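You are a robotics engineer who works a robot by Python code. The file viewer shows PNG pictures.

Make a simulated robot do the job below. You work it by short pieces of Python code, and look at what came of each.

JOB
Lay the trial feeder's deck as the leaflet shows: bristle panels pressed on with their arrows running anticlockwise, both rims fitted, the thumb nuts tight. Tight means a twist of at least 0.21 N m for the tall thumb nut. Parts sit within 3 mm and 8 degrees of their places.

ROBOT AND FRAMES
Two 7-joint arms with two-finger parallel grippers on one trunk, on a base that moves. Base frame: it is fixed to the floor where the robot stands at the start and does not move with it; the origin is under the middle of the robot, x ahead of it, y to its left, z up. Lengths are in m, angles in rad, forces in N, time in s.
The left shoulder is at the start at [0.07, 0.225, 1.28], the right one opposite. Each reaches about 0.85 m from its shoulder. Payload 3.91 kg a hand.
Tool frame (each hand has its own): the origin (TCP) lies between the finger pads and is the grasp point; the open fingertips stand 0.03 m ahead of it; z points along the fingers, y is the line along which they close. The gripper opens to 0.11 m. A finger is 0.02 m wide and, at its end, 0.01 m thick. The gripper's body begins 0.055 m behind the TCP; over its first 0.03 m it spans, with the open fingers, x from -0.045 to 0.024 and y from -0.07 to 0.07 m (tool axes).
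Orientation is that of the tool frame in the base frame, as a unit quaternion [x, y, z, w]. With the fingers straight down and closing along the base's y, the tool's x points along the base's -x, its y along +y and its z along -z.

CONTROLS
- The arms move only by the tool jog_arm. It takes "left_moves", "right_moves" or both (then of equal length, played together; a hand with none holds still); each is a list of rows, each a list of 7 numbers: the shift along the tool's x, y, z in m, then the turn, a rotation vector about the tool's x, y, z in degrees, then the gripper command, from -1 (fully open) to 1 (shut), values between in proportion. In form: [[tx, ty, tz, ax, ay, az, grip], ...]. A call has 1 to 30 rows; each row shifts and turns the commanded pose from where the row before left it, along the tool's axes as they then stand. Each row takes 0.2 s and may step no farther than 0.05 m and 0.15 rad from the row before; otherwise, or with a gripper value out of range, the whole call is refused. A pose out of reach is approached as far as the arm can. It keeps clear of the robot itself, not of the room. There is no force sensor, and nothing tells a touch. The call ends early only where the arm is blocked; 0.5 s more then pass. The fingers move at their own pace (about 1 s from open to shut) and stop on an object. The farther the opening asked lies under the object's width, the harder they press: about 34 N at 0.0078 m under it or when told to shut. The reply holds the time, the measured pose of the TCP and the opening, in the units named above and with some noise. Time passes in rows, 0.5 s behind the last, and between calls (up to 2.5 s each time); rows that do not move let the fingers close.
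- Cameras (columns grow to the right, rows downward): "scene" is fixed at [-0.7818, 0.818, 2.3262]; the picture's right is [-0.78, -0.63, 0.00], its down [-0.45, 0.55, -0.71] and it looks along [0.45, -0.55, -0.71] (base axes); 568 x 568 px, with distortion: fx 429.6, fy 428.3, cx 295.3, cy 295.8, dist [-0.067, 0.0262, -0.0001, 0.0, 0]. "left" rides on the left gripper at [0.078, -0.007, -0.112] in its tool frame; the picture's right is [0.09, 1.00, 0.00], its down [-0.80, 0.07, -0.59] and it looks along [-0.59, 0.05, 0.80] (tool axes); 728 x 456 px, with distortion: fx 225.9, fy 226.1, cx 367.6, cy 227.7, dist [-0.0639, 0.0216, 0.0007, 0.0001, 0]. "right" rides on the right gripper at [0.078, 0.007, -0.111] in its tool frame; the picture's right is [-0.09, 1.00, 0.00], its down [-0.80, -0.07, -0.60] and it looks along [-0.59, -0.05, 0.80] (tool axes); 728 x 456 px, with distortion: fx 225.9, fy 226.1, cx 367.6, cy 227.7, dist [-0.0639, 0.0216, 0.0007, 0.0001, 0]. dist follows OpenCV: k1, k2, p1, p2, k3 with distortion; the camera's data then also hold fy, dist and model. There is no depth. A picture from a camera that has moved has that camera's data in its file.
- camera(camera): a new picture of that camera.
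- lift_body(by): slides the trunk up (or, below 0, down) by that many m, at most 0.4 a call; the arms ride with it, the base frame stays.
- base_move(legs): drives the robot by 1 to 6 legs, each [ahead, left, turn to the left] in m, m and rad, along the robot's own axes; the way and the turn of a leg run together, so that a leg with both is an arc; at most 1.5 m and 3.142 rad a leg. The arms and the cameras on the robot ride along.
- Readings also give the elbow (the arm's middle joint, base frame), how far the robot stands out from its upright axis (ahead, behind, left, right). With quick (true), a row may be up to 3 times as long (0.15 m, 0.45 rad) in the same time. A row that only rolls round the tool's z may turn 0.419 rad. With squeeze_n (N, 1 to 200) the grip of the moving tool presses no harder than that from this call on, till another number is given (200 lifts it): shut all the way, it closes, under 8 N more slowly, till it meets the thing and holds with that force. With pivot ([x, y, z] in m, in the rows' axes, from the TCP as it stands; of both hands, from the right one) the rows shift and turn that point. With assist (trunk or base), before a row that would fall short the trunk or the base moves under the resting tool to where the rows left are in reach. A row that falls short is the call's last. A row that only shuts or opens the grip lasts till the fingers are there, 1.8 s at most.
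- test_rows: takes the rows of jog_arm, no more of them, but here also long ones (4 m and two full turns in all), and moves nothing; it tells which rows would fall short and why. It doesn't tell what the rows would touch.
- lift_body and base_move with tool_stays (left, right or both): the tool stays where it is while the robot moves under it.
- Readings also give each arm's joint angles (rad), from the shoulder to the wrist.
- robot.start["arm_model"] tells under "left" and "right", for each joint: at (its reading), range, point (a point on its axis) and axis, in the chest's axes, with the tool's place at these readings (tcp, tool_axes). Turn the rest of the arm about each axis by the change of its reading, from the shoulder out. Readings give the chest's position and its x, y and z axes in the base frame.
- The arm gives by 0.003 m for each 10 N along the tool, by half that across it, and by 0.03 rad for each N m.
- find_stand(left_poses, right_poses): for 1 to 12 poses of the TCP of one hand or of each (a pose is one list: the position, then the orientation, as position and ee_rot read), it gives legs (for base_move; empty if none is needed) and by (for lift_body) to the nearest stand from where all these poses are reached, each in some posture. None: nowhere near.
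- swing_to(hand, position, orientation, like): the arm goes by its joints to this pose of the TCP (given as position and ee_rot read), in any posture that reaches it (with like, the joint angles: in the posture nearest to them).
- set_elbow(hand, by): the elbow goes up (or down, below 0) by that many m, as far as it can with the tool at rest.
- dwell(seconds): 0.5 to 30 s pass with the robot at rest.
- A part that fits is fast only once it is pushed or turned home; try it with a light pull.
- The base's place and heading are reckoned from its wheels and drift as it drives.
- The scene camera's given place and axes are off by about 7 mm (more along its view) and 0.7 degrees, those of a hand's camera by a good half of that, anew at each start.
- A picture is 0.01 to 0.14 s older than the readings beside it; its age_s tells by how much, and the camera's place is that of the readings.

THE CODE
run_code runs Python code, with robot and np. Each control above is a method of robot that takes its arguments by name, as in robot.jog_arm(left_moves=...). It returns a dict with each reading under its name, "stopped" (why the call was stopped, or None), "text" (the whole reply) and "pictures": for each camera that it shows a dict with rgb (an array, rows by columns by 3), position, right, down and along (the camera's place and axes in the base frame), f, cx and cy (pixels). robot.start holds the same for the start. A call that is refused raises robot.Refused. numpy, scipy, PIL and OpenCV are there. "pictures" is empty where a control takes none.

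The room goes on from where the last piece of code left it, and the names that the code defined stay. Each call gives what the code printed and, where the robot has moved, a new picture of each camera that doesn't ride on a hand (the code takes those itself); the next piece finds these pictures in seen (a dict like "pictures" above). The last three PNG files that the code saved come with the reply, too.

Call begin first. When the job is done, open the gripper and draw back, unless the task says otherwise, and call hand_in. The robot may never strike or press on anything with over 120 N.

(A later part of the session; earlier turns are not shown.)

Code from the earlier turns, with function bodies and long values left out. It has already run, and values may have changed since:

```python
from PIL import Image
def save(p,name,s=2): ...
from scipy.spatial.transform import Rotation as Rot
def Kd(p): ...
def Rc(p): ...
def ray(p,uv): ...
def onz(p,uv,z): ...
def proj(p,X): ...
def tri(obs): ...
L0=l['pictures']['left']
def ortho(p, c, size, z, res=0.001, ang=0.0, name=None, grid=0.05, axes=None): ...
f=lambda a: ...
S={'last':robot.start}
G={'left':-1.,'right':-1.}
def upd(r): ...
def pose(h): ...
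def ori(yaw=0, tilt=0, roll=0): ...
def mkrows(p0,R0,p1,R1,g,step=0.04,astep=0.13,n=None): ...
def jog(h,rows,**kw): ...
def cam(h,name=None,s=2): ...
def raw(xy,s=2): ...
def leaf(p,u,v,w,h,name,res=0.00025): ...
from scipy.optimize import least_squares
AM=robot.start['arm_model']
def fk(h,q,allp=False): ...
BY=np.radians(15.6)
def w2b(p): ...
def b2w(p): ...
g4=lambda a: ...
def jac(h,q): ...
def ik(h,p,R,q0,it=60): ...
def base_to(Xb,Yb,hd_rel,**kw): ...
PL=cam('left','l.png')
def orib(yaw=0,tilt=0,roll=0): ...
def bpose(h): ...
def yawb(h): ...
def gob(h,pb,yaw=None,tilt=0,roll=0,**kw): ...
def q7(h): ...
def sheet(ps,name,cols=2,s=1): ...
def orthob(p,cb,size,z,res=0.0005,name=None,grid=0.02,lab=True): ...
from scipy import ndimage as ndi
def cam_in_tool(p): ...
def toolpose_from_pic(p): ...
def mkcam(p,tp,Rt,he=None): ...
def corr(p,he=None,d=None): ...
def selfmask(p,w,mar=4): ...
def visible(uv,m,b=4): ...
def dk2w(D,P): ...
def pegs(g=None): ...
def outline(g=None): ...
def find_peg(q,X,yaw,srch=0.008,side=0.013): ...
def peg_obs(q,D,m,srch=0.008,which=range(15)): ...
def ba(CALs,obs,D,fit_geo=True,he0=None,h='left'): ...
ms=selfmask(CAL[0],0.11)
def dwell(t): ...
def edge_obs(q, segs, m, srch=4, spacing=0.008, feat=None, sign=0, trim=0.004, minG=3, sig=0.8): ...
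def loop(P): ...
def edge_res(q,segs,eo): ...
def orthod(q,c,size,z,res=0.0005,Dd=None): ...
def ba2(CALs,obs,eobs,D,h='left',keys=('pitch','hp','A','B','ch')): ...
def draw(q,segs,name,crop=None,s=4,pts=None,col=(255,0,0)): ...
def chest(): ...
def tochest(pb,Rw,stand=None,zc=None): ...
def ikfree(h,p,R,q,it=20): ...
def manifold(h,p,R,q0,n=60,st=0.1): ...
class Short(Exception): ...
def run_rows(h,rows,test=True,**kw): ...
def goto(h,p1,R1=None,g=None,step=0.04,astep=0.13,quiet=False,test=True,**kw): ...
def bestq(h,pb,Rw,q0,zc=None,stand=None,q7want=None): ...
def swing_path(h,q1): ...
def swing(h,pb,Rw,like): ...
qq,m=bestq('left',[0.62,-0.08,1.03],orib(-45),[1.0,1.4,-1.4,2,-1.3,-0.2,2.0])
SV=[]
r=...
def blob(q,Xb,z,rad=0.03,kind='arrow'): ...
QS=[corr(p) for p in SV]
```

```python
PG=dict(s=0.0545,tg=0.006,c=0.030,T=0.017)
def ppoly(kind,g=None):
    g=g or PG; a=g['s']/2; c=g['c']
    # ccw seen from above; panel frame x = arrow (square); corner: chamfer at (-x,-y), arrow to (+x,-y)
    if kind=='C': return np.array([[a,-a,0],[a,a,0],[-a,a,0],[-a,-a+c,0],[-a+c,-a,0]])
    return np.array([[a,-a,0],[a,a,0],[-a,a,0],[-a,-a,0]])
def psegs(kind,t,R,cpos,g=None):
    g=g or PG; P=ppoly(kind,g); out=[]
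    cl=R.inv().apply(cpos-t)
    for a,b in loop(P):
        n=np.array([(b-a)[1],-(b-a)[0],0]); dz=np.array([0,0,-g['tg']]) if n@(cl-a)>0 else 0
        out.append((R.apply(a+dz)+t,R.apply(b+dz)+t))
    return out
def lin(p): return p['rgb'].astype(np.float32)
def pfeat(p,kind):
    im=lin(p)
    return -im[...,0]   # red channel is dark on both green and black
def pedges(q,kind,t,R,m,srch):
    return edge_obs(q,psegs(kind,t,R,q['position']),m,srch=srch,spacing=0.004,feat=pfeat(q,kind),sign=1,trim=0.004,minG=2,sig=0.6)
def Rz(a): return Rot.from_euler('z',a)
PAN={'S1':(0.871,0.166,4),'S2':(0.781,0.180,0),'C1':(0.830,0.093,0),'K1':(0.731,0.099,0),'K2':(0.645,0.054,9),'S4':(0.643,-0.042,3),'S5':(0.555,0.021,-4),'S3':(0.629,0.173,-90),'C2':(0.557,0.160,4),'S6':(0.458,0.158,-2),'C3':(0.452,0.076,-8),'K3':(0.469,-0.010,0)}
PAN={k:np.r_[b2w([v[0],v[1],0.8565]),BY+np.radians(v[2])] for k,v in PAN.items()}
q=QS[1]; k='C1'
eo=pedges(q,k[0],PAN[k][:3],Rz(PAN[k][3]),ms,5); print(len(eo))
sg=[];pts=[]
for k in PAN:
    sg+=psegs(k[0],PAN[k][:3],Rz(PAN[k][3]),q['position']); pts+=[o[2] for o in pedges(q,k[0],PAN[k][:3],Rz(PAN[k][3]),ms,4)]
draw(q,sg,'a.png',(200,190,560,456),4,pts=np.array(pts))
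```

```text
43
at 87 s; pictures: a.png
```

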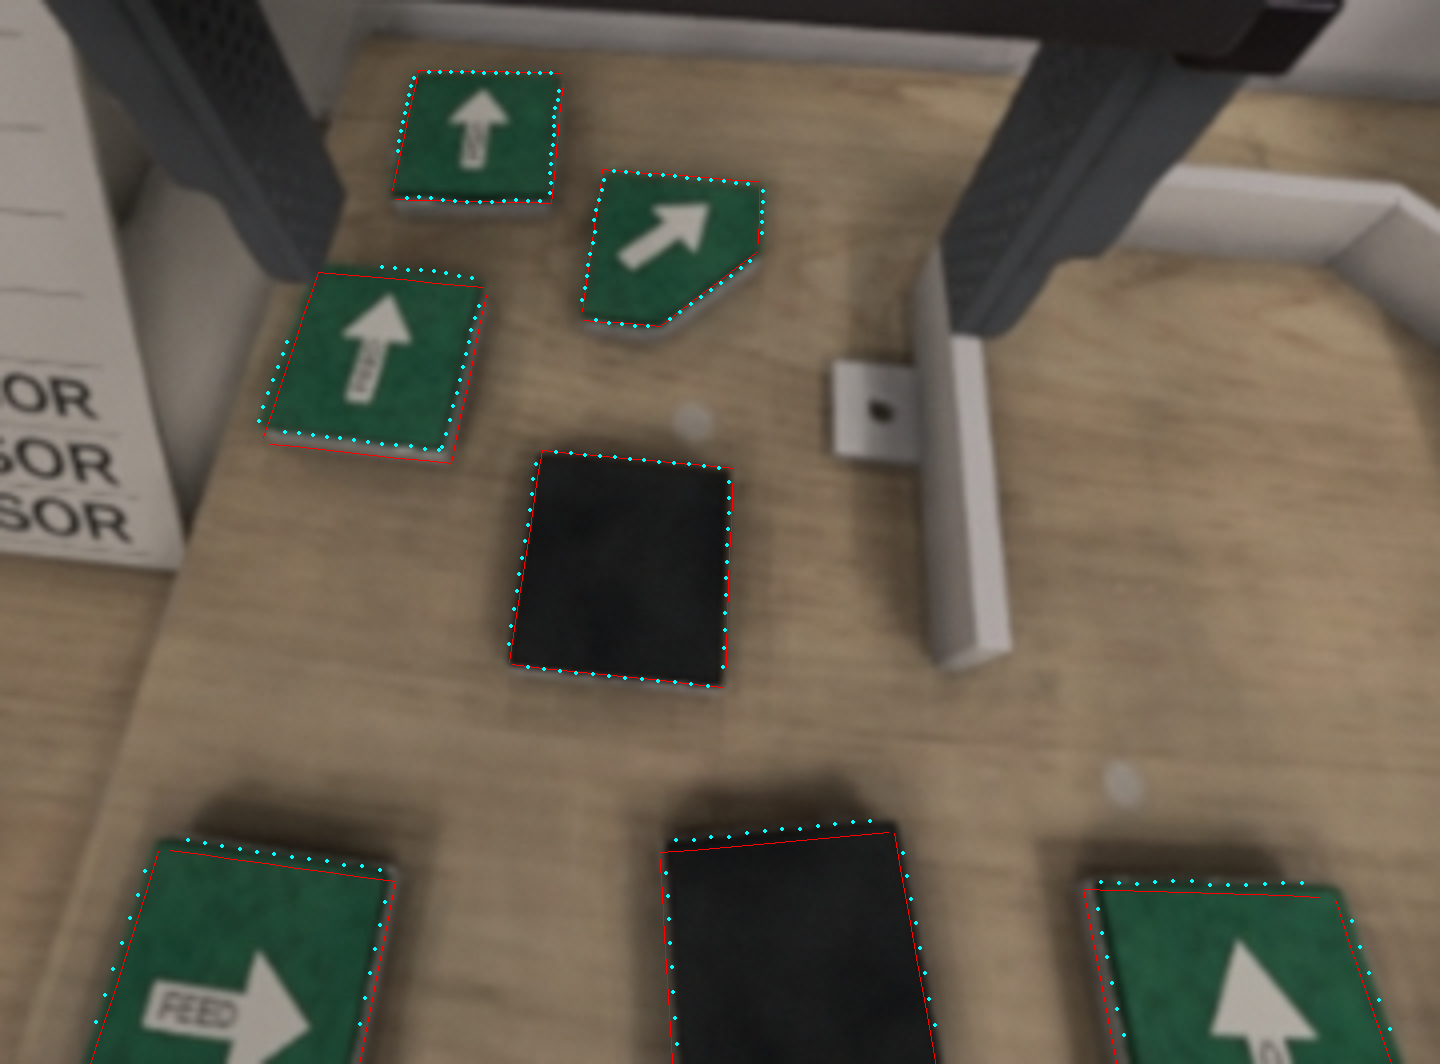

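```python
def fit_panels(pics,names,m,ds_=None,keys=('s','tg','c'),srchs=(5,2.5),z0=None,fixz=False):
    ds_=ds_ if ds_ is not None else [np.zeros(6) for _ in pics]
    z0=PAN[names[0]][2] if z0 is None else z0
    for sr in srchs:
        qs=[corr(p,None,d) for p,d in zip(pics,ds_)]
        E={(i,k):pedges(q,k[0],PAN[k][:3],Rz(PAN[k][3]),m,sr) for i,q in enumerate(qs) for k in names}
        nk=len(keys); o1=nk+1; o2=o1+3*len(names)
        def res(x):
            g=dict(PG); g.update(zip(keys,x[:nk])); r=[]
            for i,p in enumerate(pics):
                d=x[o2+6*i:o2+6*i+6]; q=corr(p,None,d); r.append(d/np.array([.0006]*3+[.002]*3))
                for j,k in enumerate(names):
                    if E[i,k]:
                        v=x[o1+3*j:o1+3*j+3]
                        r.append(edge_res(q,psegs(k[0],np.array([v[0],v[1],x[nk]]),Rz(v[2]),q['position'],g),E[i,k])/0.4)
            r.append((x[o1:o2]-x0[o1:o2])/0.05); r.append([(x[nk]-z0)/(0.0001 if fixz else 0.01)])
            return np.concatenate(r)
        x0=np.r_[[PG[k] for k in keys],z0,np.concatenate([PAN[k][[0,1,3]] for k in names]),np.concatenate(ds_)]
        s=least_squares(res,x0,loss='cauchy',x_scale=0.001,max_nfev=15); x=s.x
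        PG.update(zip(keys,x[:nk]))
        for j,k in enumerate(names): v=x[o1+3*j:o1+3*j+3]; PAN[k]=np.array([v[0],v[1],x[nk],v[2]])
        ds_=list(x[o2:].reshape(-1,6))
        print(PG,'z',x[nk],'med',np.median(np.abs(s.fun))*0.4)
    for k in names: print(k,w2b(PAN[k][:3]),np.round(np.degrees(PAN[k][3]-BY),1))
    return ds_
dsv=fit_panels(SV,list(PAN),ms); print(np.array(dsv)*1000)
q=corr(SV[3],None,dsv[3]); sg=[]
for k in ('S1','S2','C1','K1'):
    P=Rz(PAN[k][3]).apply(ppoly(k[0]))+PAN[k][:3]
    sg+=loop(P)+loop(P-[0,0,PG['tg']])+loop(P-[0,0,0.016])
q['rgb']=np.clip(q['rgb']*1.5,0,255).astype(np.uint8)
draw(q,sg,'a.png',(0,270,280,456),5)
```

```text
{'s': np.float64(0.054498180061089876), 'tg': np.float64(0.005301586314166736), 'c': np.float64(0.029729171161477348), 'T': 0.017} z 0.8570027072628248 med 0.132278661644574
{'s': np.float64(0.05466229113791683), 'tg': np.float64(0.005174860814482595), 'c': np.float64(0.029778272692638014), 'T': 0.017} z 0.8564065944329192 med 0.12625949173560033
S1 [0.8711 0.1669 0.8564] 4.6
S2 [0.7848 0.1817 0.8564] -1.4
C1 [0.8295 0.0924 0.8564] -1.7
K1 [0.731  0.0993 0.8564] 0.2
K2 [0.6477 0.0527 0.8564] 9.4
S4 [ 0.6451 -0.0447  0.8564] 3.8
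S5 [0.5534 0.02   0.8564] -3.3
S3 [0.6314 0.174  0.8564] -90.5
C2 [0.5562 0.1586 0.8564] 3.7
S6 [0.4582 0.1592 0.8564] -2.5
C3 [0.4488 0.0757 0.8564] -6.9
K3 [ 0.4671 -0.0111  0.8564] -1.0
[[ 0.0752 -0.6331  0.0118 -0.1381 -8.5289 -0.3219]
 [-0.1716 -0.3452 -0.2103 -0.7912 -3.5332 -0.2746]
 [-0.2356  1.0449 -0.089  -5.283   1.7632  0.797 ]
 [ 0.4534  0.5676  1.0143 -3.0542 -0.0244 -0.2744]]
at 87 s; pictures: a.png
```

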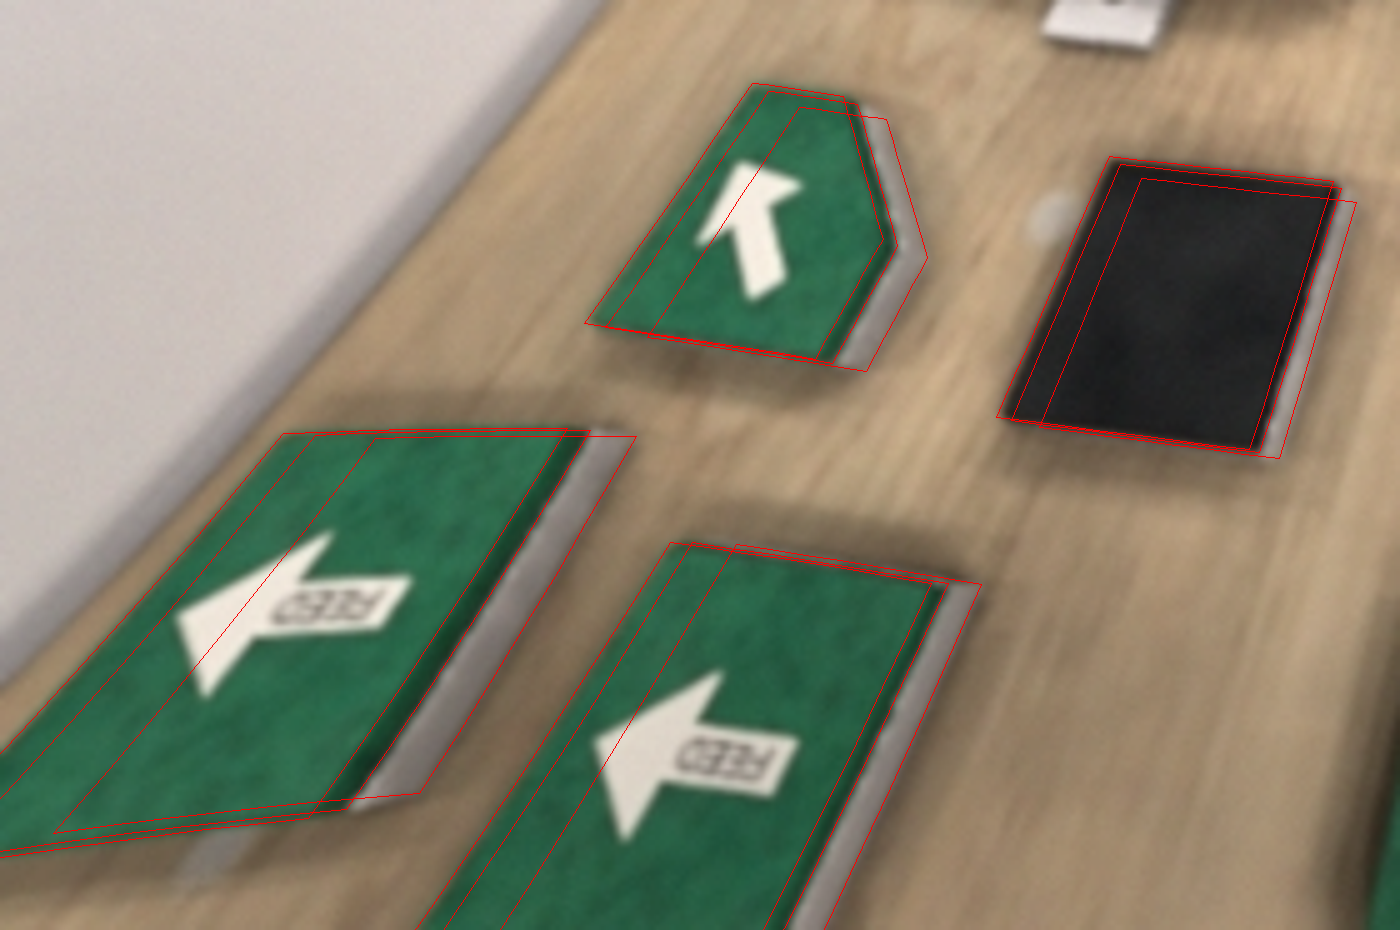

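```python
PG.update(s=0.0547,tg=0.005,c=0.0298,T=0.016)
Image.fromarray(SV[0]['rgb'][::-1,::-1]).resize((1456,912),Image.LANCZOS).save('a.png')
Image.fromarray(SV[1]['rgb'][::-1,::-1]).resize((1456,912),Image.LANCZOS).save('b.png')
s0=seen['scene']
Image.fromarray(s0['rgb'][270:430,0:200]).resize((1200,960),Image.LANCZOS).save('c.png')
v=w2b(ray(corr(PL),raw([(1228,32),(1262,2)]))); c=w2b(PL['position']); print(c,v, v[:,0]/v[:,1])
v2=w2b(ray(s0,[(295.5,20),(296.5,110)])); c2=w2b(s0['position']); print(c2,v2[:,0]/v2[:,1])
for a in range(2):
    t=np.linalg.solve(np.array([v[a,:2],-v2[a,:2]]).T,(c2-c)[:2]); print(c[:2]+t[0]*v[a,:2])
```

```text
[ 0.6173 -0.2815  1.3005] [[ 0.1761 -0.976  -0.1282]
 [ 0.1667 -0.9804 -0.1053]] [-0.1805 -0.1701]
[-0.533   0.9981  2.3262] [-0.4361 -0.4332]
[ 1.0356 -2.599 ]
[ 1.0024 -2.546 ]
at 87 s; pictures: a.png, b.png, c.png
```

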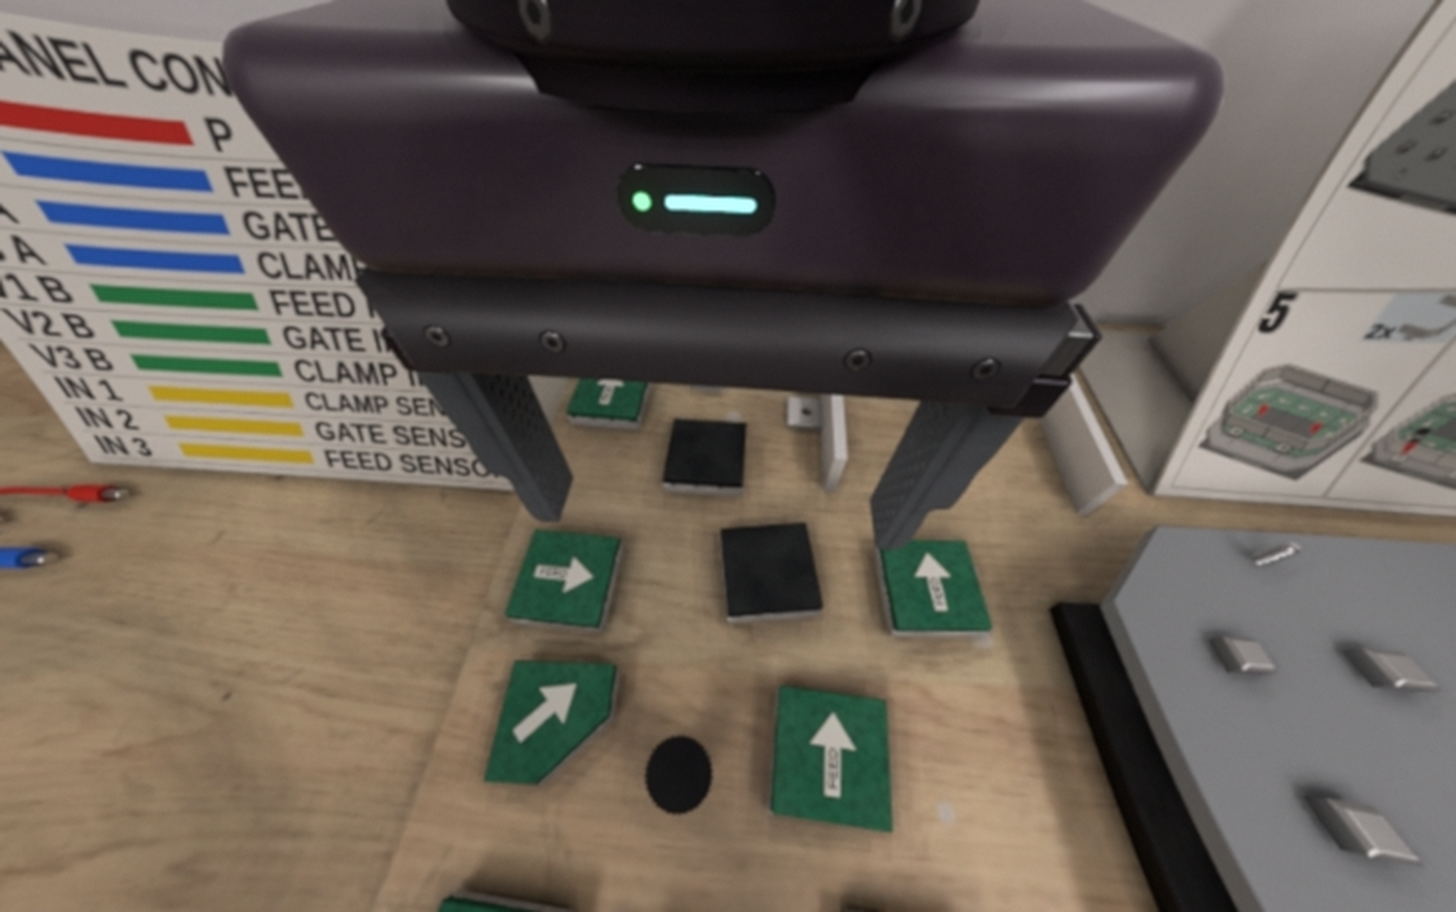

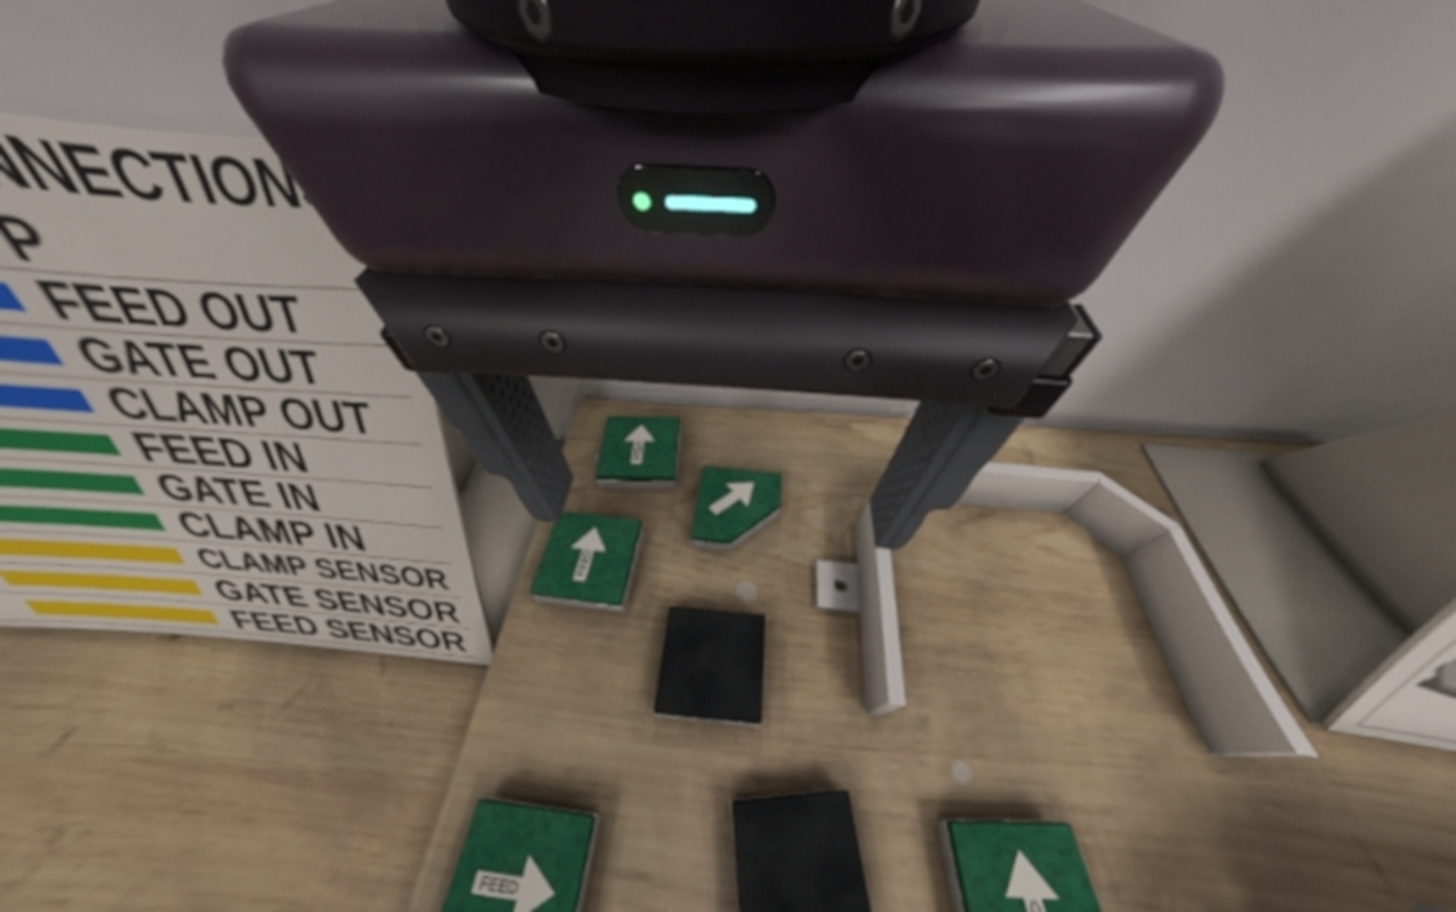

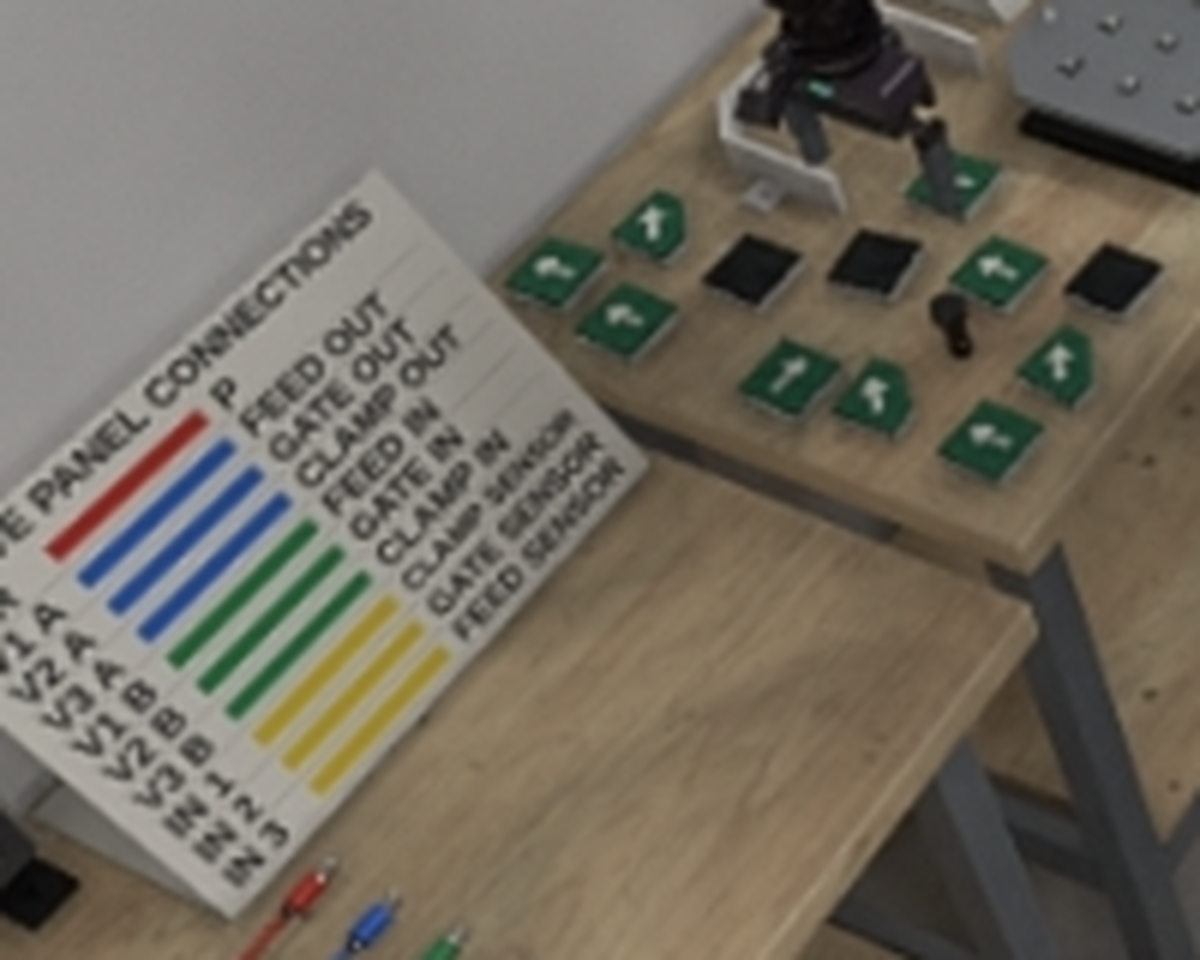

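```python
Q0,Q1=corr(SV[0],None,dsv[0]),corr(SV[1],None,dsv[1])
h6=lambda a:np.array(a)/6+np.array([0,270])-.42
for nm,ob in [('sign BR',[(Q1,raw((490,664))),(s0,h6((652,462))),(corr({**L0,'hand':'left'}),np.array((888,333))/2-.25)]),
 ('sign P',[(Q1,raw((25,240))),(Q0,raw((218,133)))]),
 ('leaf BL',[(Q1,raw((1328,728))),(Q0,raw((1153,492))),(corr(PL),raw((594,711)))]),
 ('leaf foot back',[(Q1,raw((1142,446))),(corr(PL),raw((470,566)))]),
 ('sign P red end',[(Q0,raw((190,133))),(s0,h6((203,415)))])]:
    X,e=tri(ob); print(nm,w2b(X),e)
# sign top right corner: on the plane Y = that of BR
for Y in (0.28,0.30,0.32):
    v=w2b(ray(s0,h6((375,168)))[0]); print(c2+v*(Y-c2[1])/v[1])
print('table far edge',w2b(onz(Q1,raw([(580,400),(900,418),(1300,440)]),0.84)))
print('table left edge',w2b(onz(Q1,raw([(490,664),(430,850)]),0.84)))
print('nut',w2b(tri([(Q0,raw((678,774))),(corr(SV[3],None,dsv[3]),raw((2*(1148-728),2*(787-456))))])[0]))
```

```text
sign BR [0.7229 0.2425 0.8028] [array([-0.4, -1.6]), array([-0.2,  0.1]), array([0.2, 0.6])]
sign P [0.8514 0.4338 1.0053] [array([2.7, 1.4]), array([-1.2, -1.1])]
leaf BL [ 0.7268 -0.2255  0.8447] [array([-1.2, -1.6]), array([-0.6, -1.3]), array([1.3, 1.3])]
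leaf foot back [ 0.9041 -0.1982  0.868 ] [array([0.3, 4.8]), array([-2.3, -2.6])]
sign P red end [0.848  0.4435 1.0125] [array([0.2, 5.6]), array([0.9, 1.4])]
[0.8028 0.28   1.1221]
[0.7656 0.3    1.1556]
[0.7284 0.32   1.1892]
table far edge [[ 0.9248  0.2294  0.84  ]
 [ 0.9301 -0.0335  0.84  ]
 [ 0.9382 -0.3595  0.84  ]]
table left edge [[0.7191 0.2256 0.84  ]
 [0.6367 0.2229 0.84  ]]
nut [0.5392 0.0903 0.8892]
at 87 s; pictures: none, as the robot has not moved
```

```python
AG=dict(tip=0.018,neck=0.003,tail=-0.018,hw=0.011,sw=0.004,ctip=0.018,cneck=0.003,ctail=-0.018,chw=0.011,csw=0.004,coff=0.005)
def apoly(kind,g=None):
    g=g or AG; c='c' if kind=='C' else ''
    tip,neck,tail,hw,sw=[g[c+k] for k in ('tip','neck','tail','hw','sw')]
    P=np.array([[tip,0,0],[neck,hw,0],[neck,sw,0],[tail,sw,0],[tail,-sw,0],[neck,-sw,0],[neck,-hw,0]])
    if kind=='C': P=Rz(-np.pi/4).apply(P+[0,g['coff'],0])
    return P
def asegs(kind,t,R,g=None): return loop(R.apply(apoly(kind,g))+t)
def aedges(q,kind,t,R,m,srch):
    if kind=='K': return []
    return edge_obs(q,asegs(kind,t,R),m,srch=srch,spacing=0.0025,feat=lin(q)[...,0],sign=1,trim=0.0022,minG=4,sig=0.6)
QS=[corr(p,None,d) for p,d in zip(SV,dsv)]
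names=[k for k in PAN if k[0]!='K']; ks=list(AG)
for sr in (3,2):
    E={(i,k):aedges(q,k[0],PAN[k][:3],Rz(PAN[k][3]),ms,sr) for i,q in enumerate(QS) for k in names}
    def res(x):
        g=dict(zip(ks,x)); return np.concatenate([edge_res(QS[i],asegs(k[0],PAN[k][:3],Rz(PAN[k][3]),g),e) for (i,k),e in E.items()])/0.3
    s=least_squares(res,[AG[k] for k in ks],loss='cauchy',x_scale=0.001); AG.update(zip(ks,s.x)); print({k:round(v*1000,2) for k,v in AG.items()},np.median(np.abs(s.fun))*.3,len(s.fun))
q=QS[0]; sg=[];pts=[]
for k in names:
    sg+=asegs(k[0],PAN[k][:3],Rz(PAN[k][3])); pts+=[o[2] for o in E[0,k]]
draw(q,sg,'a.png',(230,250,510,430),5,pts=np.array(pts))
# gripper housing outline on its camera-side face
qt=mkcam(SV[0],np.zeros(3),Rot.identity()); v=ray(qt,raw([(360,270),(1085,298),(228,50),(1222,70),(385,335),(1098,335)])); print(qt['position']+v*((0.024-qt['position'][0])/v[:,0])[:,None])
```

```text
{'tip': np.float64(18.46), 'neck': np.float64(2.51), 'tail': np.float64(-17.55), 'hw': np.float64(11.73), 'sw': np.float64(3.96), 'ctip': np.float64(18.47), 'cneck': np.float64(2.31), 'ctail': np.float64(-17.74), 'chw': np.float64(11.9), 'csw': np.float64(3.81), 'coff': np.float64(5.47)} 0.3027427018471699 805
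{'tip': np.float64(18.46), 'neck': np.float64(2.46), 'tail': np.float64(-17.54), 'hw': np.float64(11.83), 'sw': np.float64(3.97), 'ctip': np.float64(18.4), 'cneck': np.float64(2.27), 'ctail': np.float64(-17.74), 'chw': np.float64(12.02), 'csw': np.float64(3.82), 'coff': np.float64(5.47)} 0.29753125743932535 854
[[ 0.024   0.0515 -0.0765]
 [ 0.024  -0.0522 -0.0784]
 [ 0.024   0.0487 -0.1011]
 [ 0.024  -0.0489 -0.1017]
 [ 0.024   0.0552 -0.0641]
 [ 0.024  -0.0577 -0.0727]]
at 87 s; pictures: a.png
```

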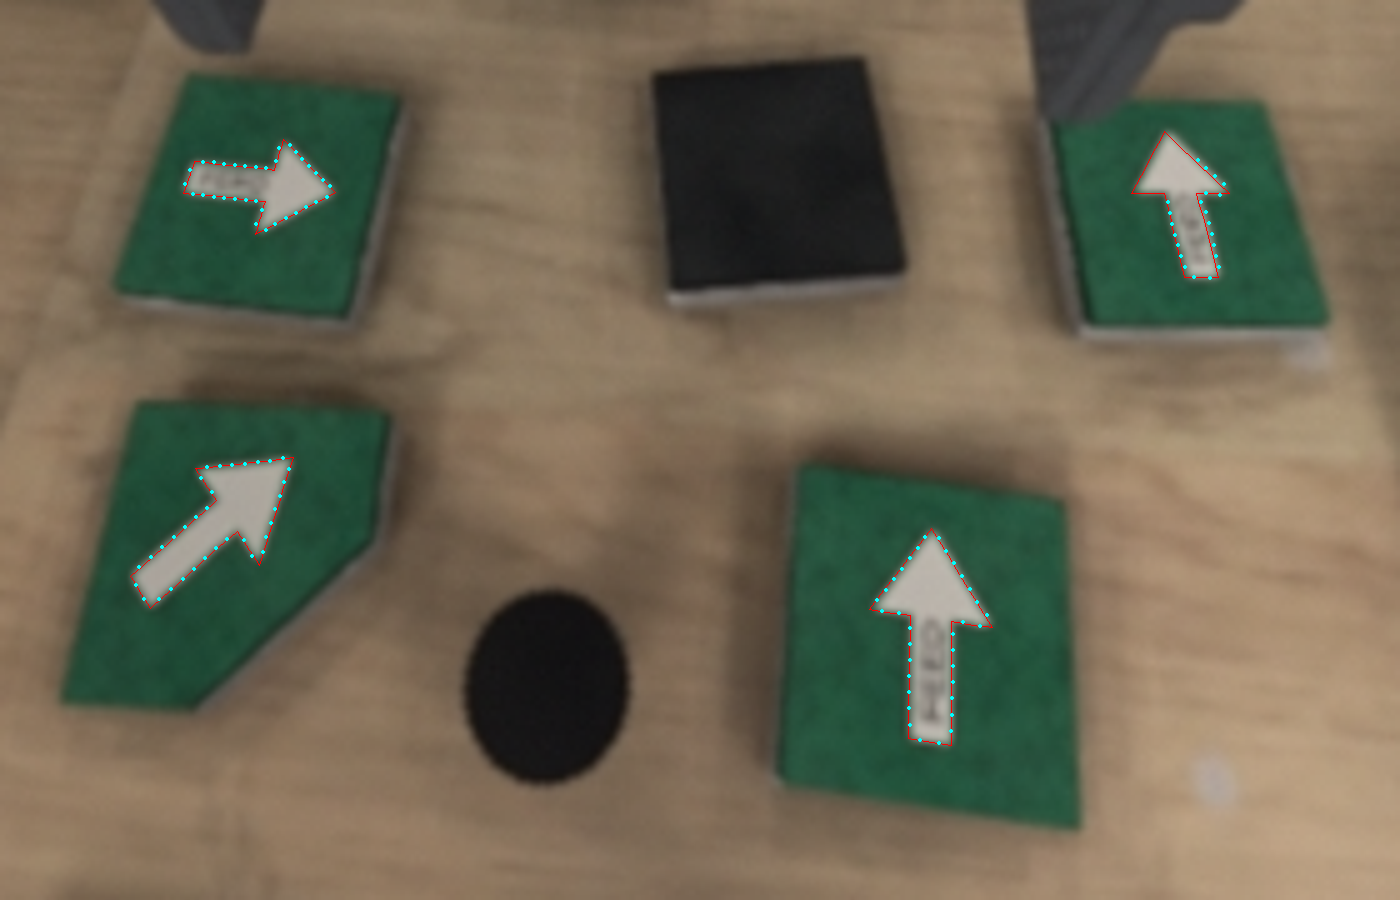

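```python
AG['dz']=0.0
def asegs(kind,t,R,g=None):
    g=g or AG; return loop(R.apply(apoly(kind,g)+[0,0,g['dz']])+t)
names=list(PAN); ks=list(AG); kp=['s','tg','c']
for sr in (2,):
    QS=[corr(p,None,d) for p,d in zip(SV,dsv)]
    EA={(i,k):aedges(q,k[0],PAN[k][:3],Rz(PAN[k][3]),ms,sr) for i,q in enumerate(QS) for k in names}
    EP={(i,k):pedges(q,k[0],PAN[k][:3],Rz(PAN[k][3]),ms,sr) for i,q in enumerate(QS) for k in names}
    o0=len(ks); o1=o0+4; o2=o1+3*len(names)
    def res(x):
        ga=dict(zip(ks,x)); gp=dict(PG); gp.update(zip(kp,x[o0:o0+3])); r=[]
        for i,p in enumerate(SV):
            d=x[o2+6*i:o2+6*i+6]; q=corr(p,None,d); r.append(d/np.array([.0006]*3+[.003]*3))
            for j,k in enumerate(names):
                v=x[o1+3*j:o1+3*j+3]; t=np.array([v[0],v[1],x[o0+3]]); R=Rz(v[2])
                if EP[i,k]: r.append(edge_res(q,psegs(k[0],t,R,q['position'],gp),EP[i,k])/0.4)
                if EA[i,k]: r.append(edge_res(q,asegs(k[0],t,R,ga),EA[i,k])/0.4)
        return np.concatenate(r)
    x0=np.r_[[AG[k] for k in ks],[PG[k] for k in kp],0.8564,np.concatenate([PAN[k][[0,1,3]] for k in names]),np.concatenate(dsv)]
    s=least_squares(res,x0,loss='cauchy',x_scale=0.001,max_nfev=12); x=s.x
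    print({k:round(v*1000,2) for k,v in zip(ks+kp+['z'],x)},np.median(np.abs(s.fun))*.4); print(x[o2:].reshape(-1,6)*1000)
AG.update(zip(ks,x)); PG.update(zip(kp,x[o0:o0+3]))
for j,k in enumerate(names): v=x[o1+3*j:o1+3*j+3]; PAN[k]=np.array([v[0],v[1],x[o0+3],v[2]])
```

```text
{'tip': np.float64(18.25), 'neck': np.float64(2.4), 'tail': np.float64(-17.65), 'hw': np.float64(11.8), 'sw': np.float64(3.92), 'ctip': np.float64(18.41), 'cneck': np.float64(2.43), 'ctail': np.float64(-17.52), 'chw': np.float64(11.83), 'csw': np.float64(3.84), 'coff': np.float64(5.43), 'dz': np.float64(0.92), 's': np.float64(54.76), 'tg': np.float64(5.12), 'c': np.float64(29.81), 'z': np.float64(856.03)} 0.13408204288916079
[[ 0.1149 -0.7829 -0.0079  0.3515 -7.4009 -0.4461]
 [-0.2734 -0.3241 -0.2089 -1.0353 -3.9888 -0.4205]
 [-0.152   0.9198 -0.0948 -4.1064  1.6649  0.3668]
 [ 0.3428  0.3642  0.8132 -1.9931 -0.2098 -0.0149]]
at 87 s; pictures: none, as the robot has not moved
```

```python
def gw(w): return float(np.clip(1-2*w/0.11,-1,1))
def width(h): return S['last'][h+'_gripper_width']
def grip(h,g,**kw):
    r=jog(h,[[0,0,0,0,0,0,float(g)]],**kw); return r[h+'_gripper_width']
def snap(h,wait=0.5):
    if wait: dwell(wait)
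    p=cam(h); q=corr(p); q['w']=width(h); q['mask']=selfmask(p,q['w'],3); return q
def fit_panel(q,kind,t,R,sig=(0.01,0.01,0.002,0.004,0.004,0.2),srchs=(6,3,2),m=None,outl=True):
    m=q['mask'] if m is None else m; x=np.zeros(6); sig=np.array(sig)
    for sr in srchs:
        tt,RR=t+x[:3],Rot.from_rotvec(x[3:])*R
        ep=pedges(q,kind,tt,RR,m,sr) if outl else []; ea=aedges(q,kind,tt,RR,m,min(sr,3)) if (sr<=3 or not outl) else []
        def res(x):
            tt,RR=t+x[:3],Rot.from_rotvec(x[3:])*R
            return np.r_[edge_res(q,psegs(kind,tt,RR,q['position']),ep)/0.4,edge_res(q,asegs(kind,tt,RR),ea)/0.4 if ea else [],x/sig]
        s=least_squares(res,x,loss='soft_l1' if sr>3 else 'cauchy',x_scale=0.001); x=s.x
    q['dbg']=(psegs(kind,t+x[:3],Rot.from_rotvec(x[3:])*R,q['position'])+(asegs(kind,t+x[:3],Rot.from_rotvec(x[3:])*R) if kind!='K' else []),np.array([o[2] for o in ep+ea]))
    return t+x[:3],Rot.from_rotvec(x[3:])*R,(len(ep),len(ea),round(float(np.median(np.abs(s.fun[:-6]))*.4),2))
def yaw_of(R): M=R.as_matrix(); return np.arctan2(M[1,0],M[0,0])
def tyaw(R): M=R.as_matrix(); return np.arctan2(-M[1,0],-M[0,0])
def wrap(a): return (a+np.pi)%(2*np.pi)-np.pi
def travel(h,pw,yaw_w,q7t=None,g=None,z=None,quiet=False):
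    # level move with chosen turning direction (keeps joint 7 in range)
    p0,R0=pose(h); g=G[h] if g is None else g; pw=np.array(pw,float)
    y0=tyaw(R0); dy=wrap(yaw_w-y0); sgn=1 if h=='left' else -1
    qn=np.array(S['last'][h+'_joint angles']); c,C=chest()
    qe=qn.copy()
    for s_ in np.linspace(0.2,1,5): qe,_=ikfree(h,C.T@(p0+s_*(pw-p0)-c),C.T@R0.as_matrix(),qe)
    cands=sorted([dy-2*np.pi,dy,dy+2*np.pi],key=lambda d:abs(d)+100*max(0,abs(qe[6]+sgn*d)-2.75))
    dy=cands[0]
    n=max(1,int(np.ceil(np.linalg.norm(pw-p0)/0.04)),int(np.ceil(abs(dy)/0.135)))
    rows=[]; pp,RR=p0,R0
    for i in range(1,n+1):
        p1=p0+(pw-p0)*i/n; R1=ori(np.degrees(y0+dy*i/n))
        if i==1 and (RR.inv()*R1).magnitude()>0.148:
            rows+=mkrows(pp,RR,p1,R1,g)
        else: rows+=mkrows(pp,RR,p1,R1,g,n=1)
        pp,RR=p1,R1
    r=run_rows(h,rows); p,R=pose(h)
    if not quiet: print(h,'at',w2b(p),'yaw %.1f'%yawb(h),'err',np.round(w2b(p-pw)*1000,1),'q',np.round(r[h+'_joint angles'],2),'t',r['clock'])
    return r
def relmove(h,cur,p1,R1,g=None,step=0.02,astep=0.1,n=None,test=False):
    g=G[h] if g is None else g
    return run_rows(h,mkrows(cur[0],cur[1],p1,R1,g,step,astep,n),test)
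def dz(h,d,step=0.02,g=None,test=False):
    p,R=pose(h); return relmove(h,(p,R),p+[0,0,d],R,g,step,test=test)
def show(q,name,crop=(230,150,500,330),s=5,gain=1.4,extra=[]):
    qq=dict(q); qq['rgb']=np.clip(q['rgb']*gain,0,255).astype(np.uint8); sg,pts=q.get('dbg',([],None))
    return draw(qq,sg+extra,name,crop,s,pts=pts if pts is not None and len(pts) else None)
ZT=0.856
def grasp_pose(t,R,rel,off=(0,0),depth=0.008):
    # rel: tool yaw minus panel yaw (deg); off: offset in the panel frame
    y=yaw_of(R); return np.r_[(t+Rz(y).apply([off[0],off[1],0]))[:2],t[2]-depth+0.03],ori(np.degrees(y)+rel)
def hover(h,k,rel,off=(0,0),w=0.066,hz=0.025):
    t,R=PAN[k][:3],Rz(PAN[k][3]); p1,R1=grasp_pose(t,R,rel,off,-hz)
    travel(h,np.r_[p1[:2],pose(h)[0][2]],tyaw(R1),g=gw(w))
    goto(h,p1,R1,quiet=True); return look_panel(h,k,rel,off)
def look_panel(h,k,rel,off=(0,0)):
    q=snap(h); t,R,inf=fit_panel(q,k[0],PAN[k][:3],Rz(PAN[k][3])); p1,R1=grasp_pose(t,R,rel,off,0)
    q['pan']=(t,R); PAN[k]=np.r_[t[:2],PAN[k][2],yaw_of(R)]
    print(k,w2b(t),'yaw %.1f'%np.degrees(yaw_of(R)-BY),inf,'to grasp (tool mm)',np.round(q['tool'][1].inv().apply(p1-q['tool'][0])*1000,1),'rot',np.round(np.degrees((q['tool'][1].inv()*R1).as_rotvec()),2),'w',q['w'])
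    return q
q=hover('left','S3',0,w=0.064); show(q,'a.png')
```

```text
left at [0.6311 0.1766 0.9982] yaw -90.6 err [-0.2  2.6 -0.8] q [-0.19  2.18 -1.24  1.95 -0.08  0.22  0.94] t 88.4
S3 [0.628  0.1761 0.8561] yaw -91.0 (14, 8, 0.11) to grasp (tool mm) [ 1.8 -2.6 26.3] rot [-0.1  -0.01  0.37] w 0.0641
at 90 s; pictures: scene, a.png
```

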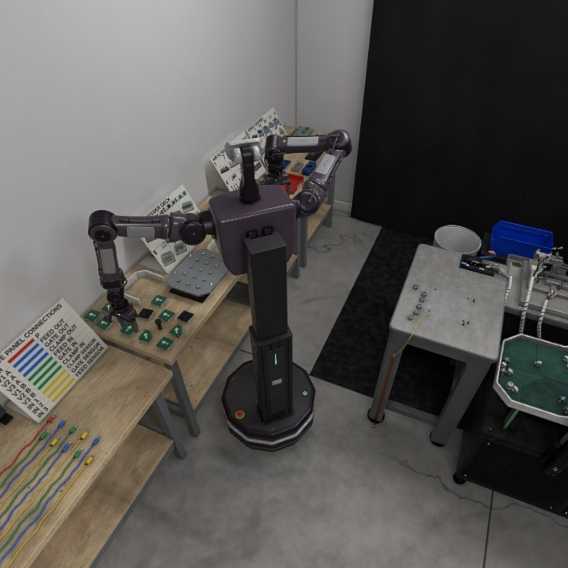

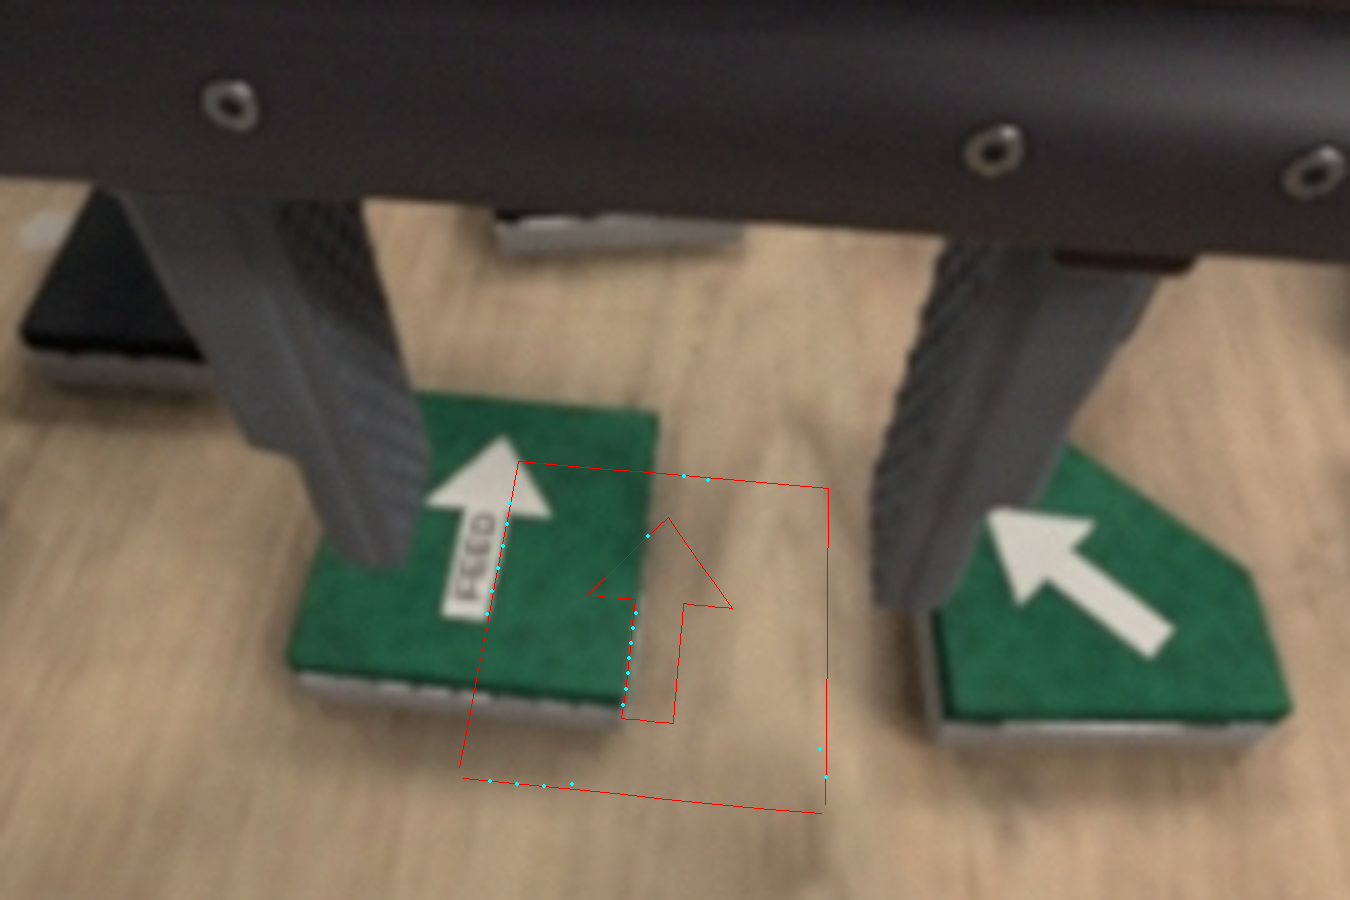

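```python
print(S['last']['text'])
q1=snap('left')
sg=[]
for k in PAN: sg+=psegs(k[0],PAN[k][:3],Rz(PAN[k][3]),q1['position'])
draw(q1,sg,'a.png',None,2)
dz('left',0.09); q2=snap('left')
sg=[]
for k in PAN: sg+=psegs(k[0],PAN[k][:3],Rz(PAN[k][3]),q2['position'])
draw(q2,sg,'b.png',None,2)
```

```text
clock: 89.9
left_position: [0.56, 0.3366, 0.9125]
left_ee_rot: [0.609, 0.793, 0.0, 0.0]
left_gripper_width: 0.0641
left_joint angles: [-0.248, 1.883, -1.155, 1.766, -0.148, 0.11, 0.878]
left_elbow: [0.4906, 0.3145, 1.4553]
right_position: [0.4168, -0.49, 1.2321]
right_ee_rot: [0.247, 0.969, 0.0, -0.001]
right_gripper_width: 0.1096
right_joint angles: [2.389, 0.84, -2.182, 2.061, -1.363, 0.475, 2.672]
right_elbow: [0.1408, -0.5836, 1.536]
trunk travel left (down, up): [-0.881, 0.059]
robot x, y, heading: [0.155, -0.0905, -0.504]
stands out: [0.472, 0.265, 0.647, 0.512]
chest position: [0.1584, -0.0921, 1.3844]
chest axes: [[0.8749, -0.4844, -0.0026], [0.4844, 0.8749, -0.0013], [0.0029, -0.0001, 1.0]]
at 92 s; pictures: scene, a.png, b.png
```

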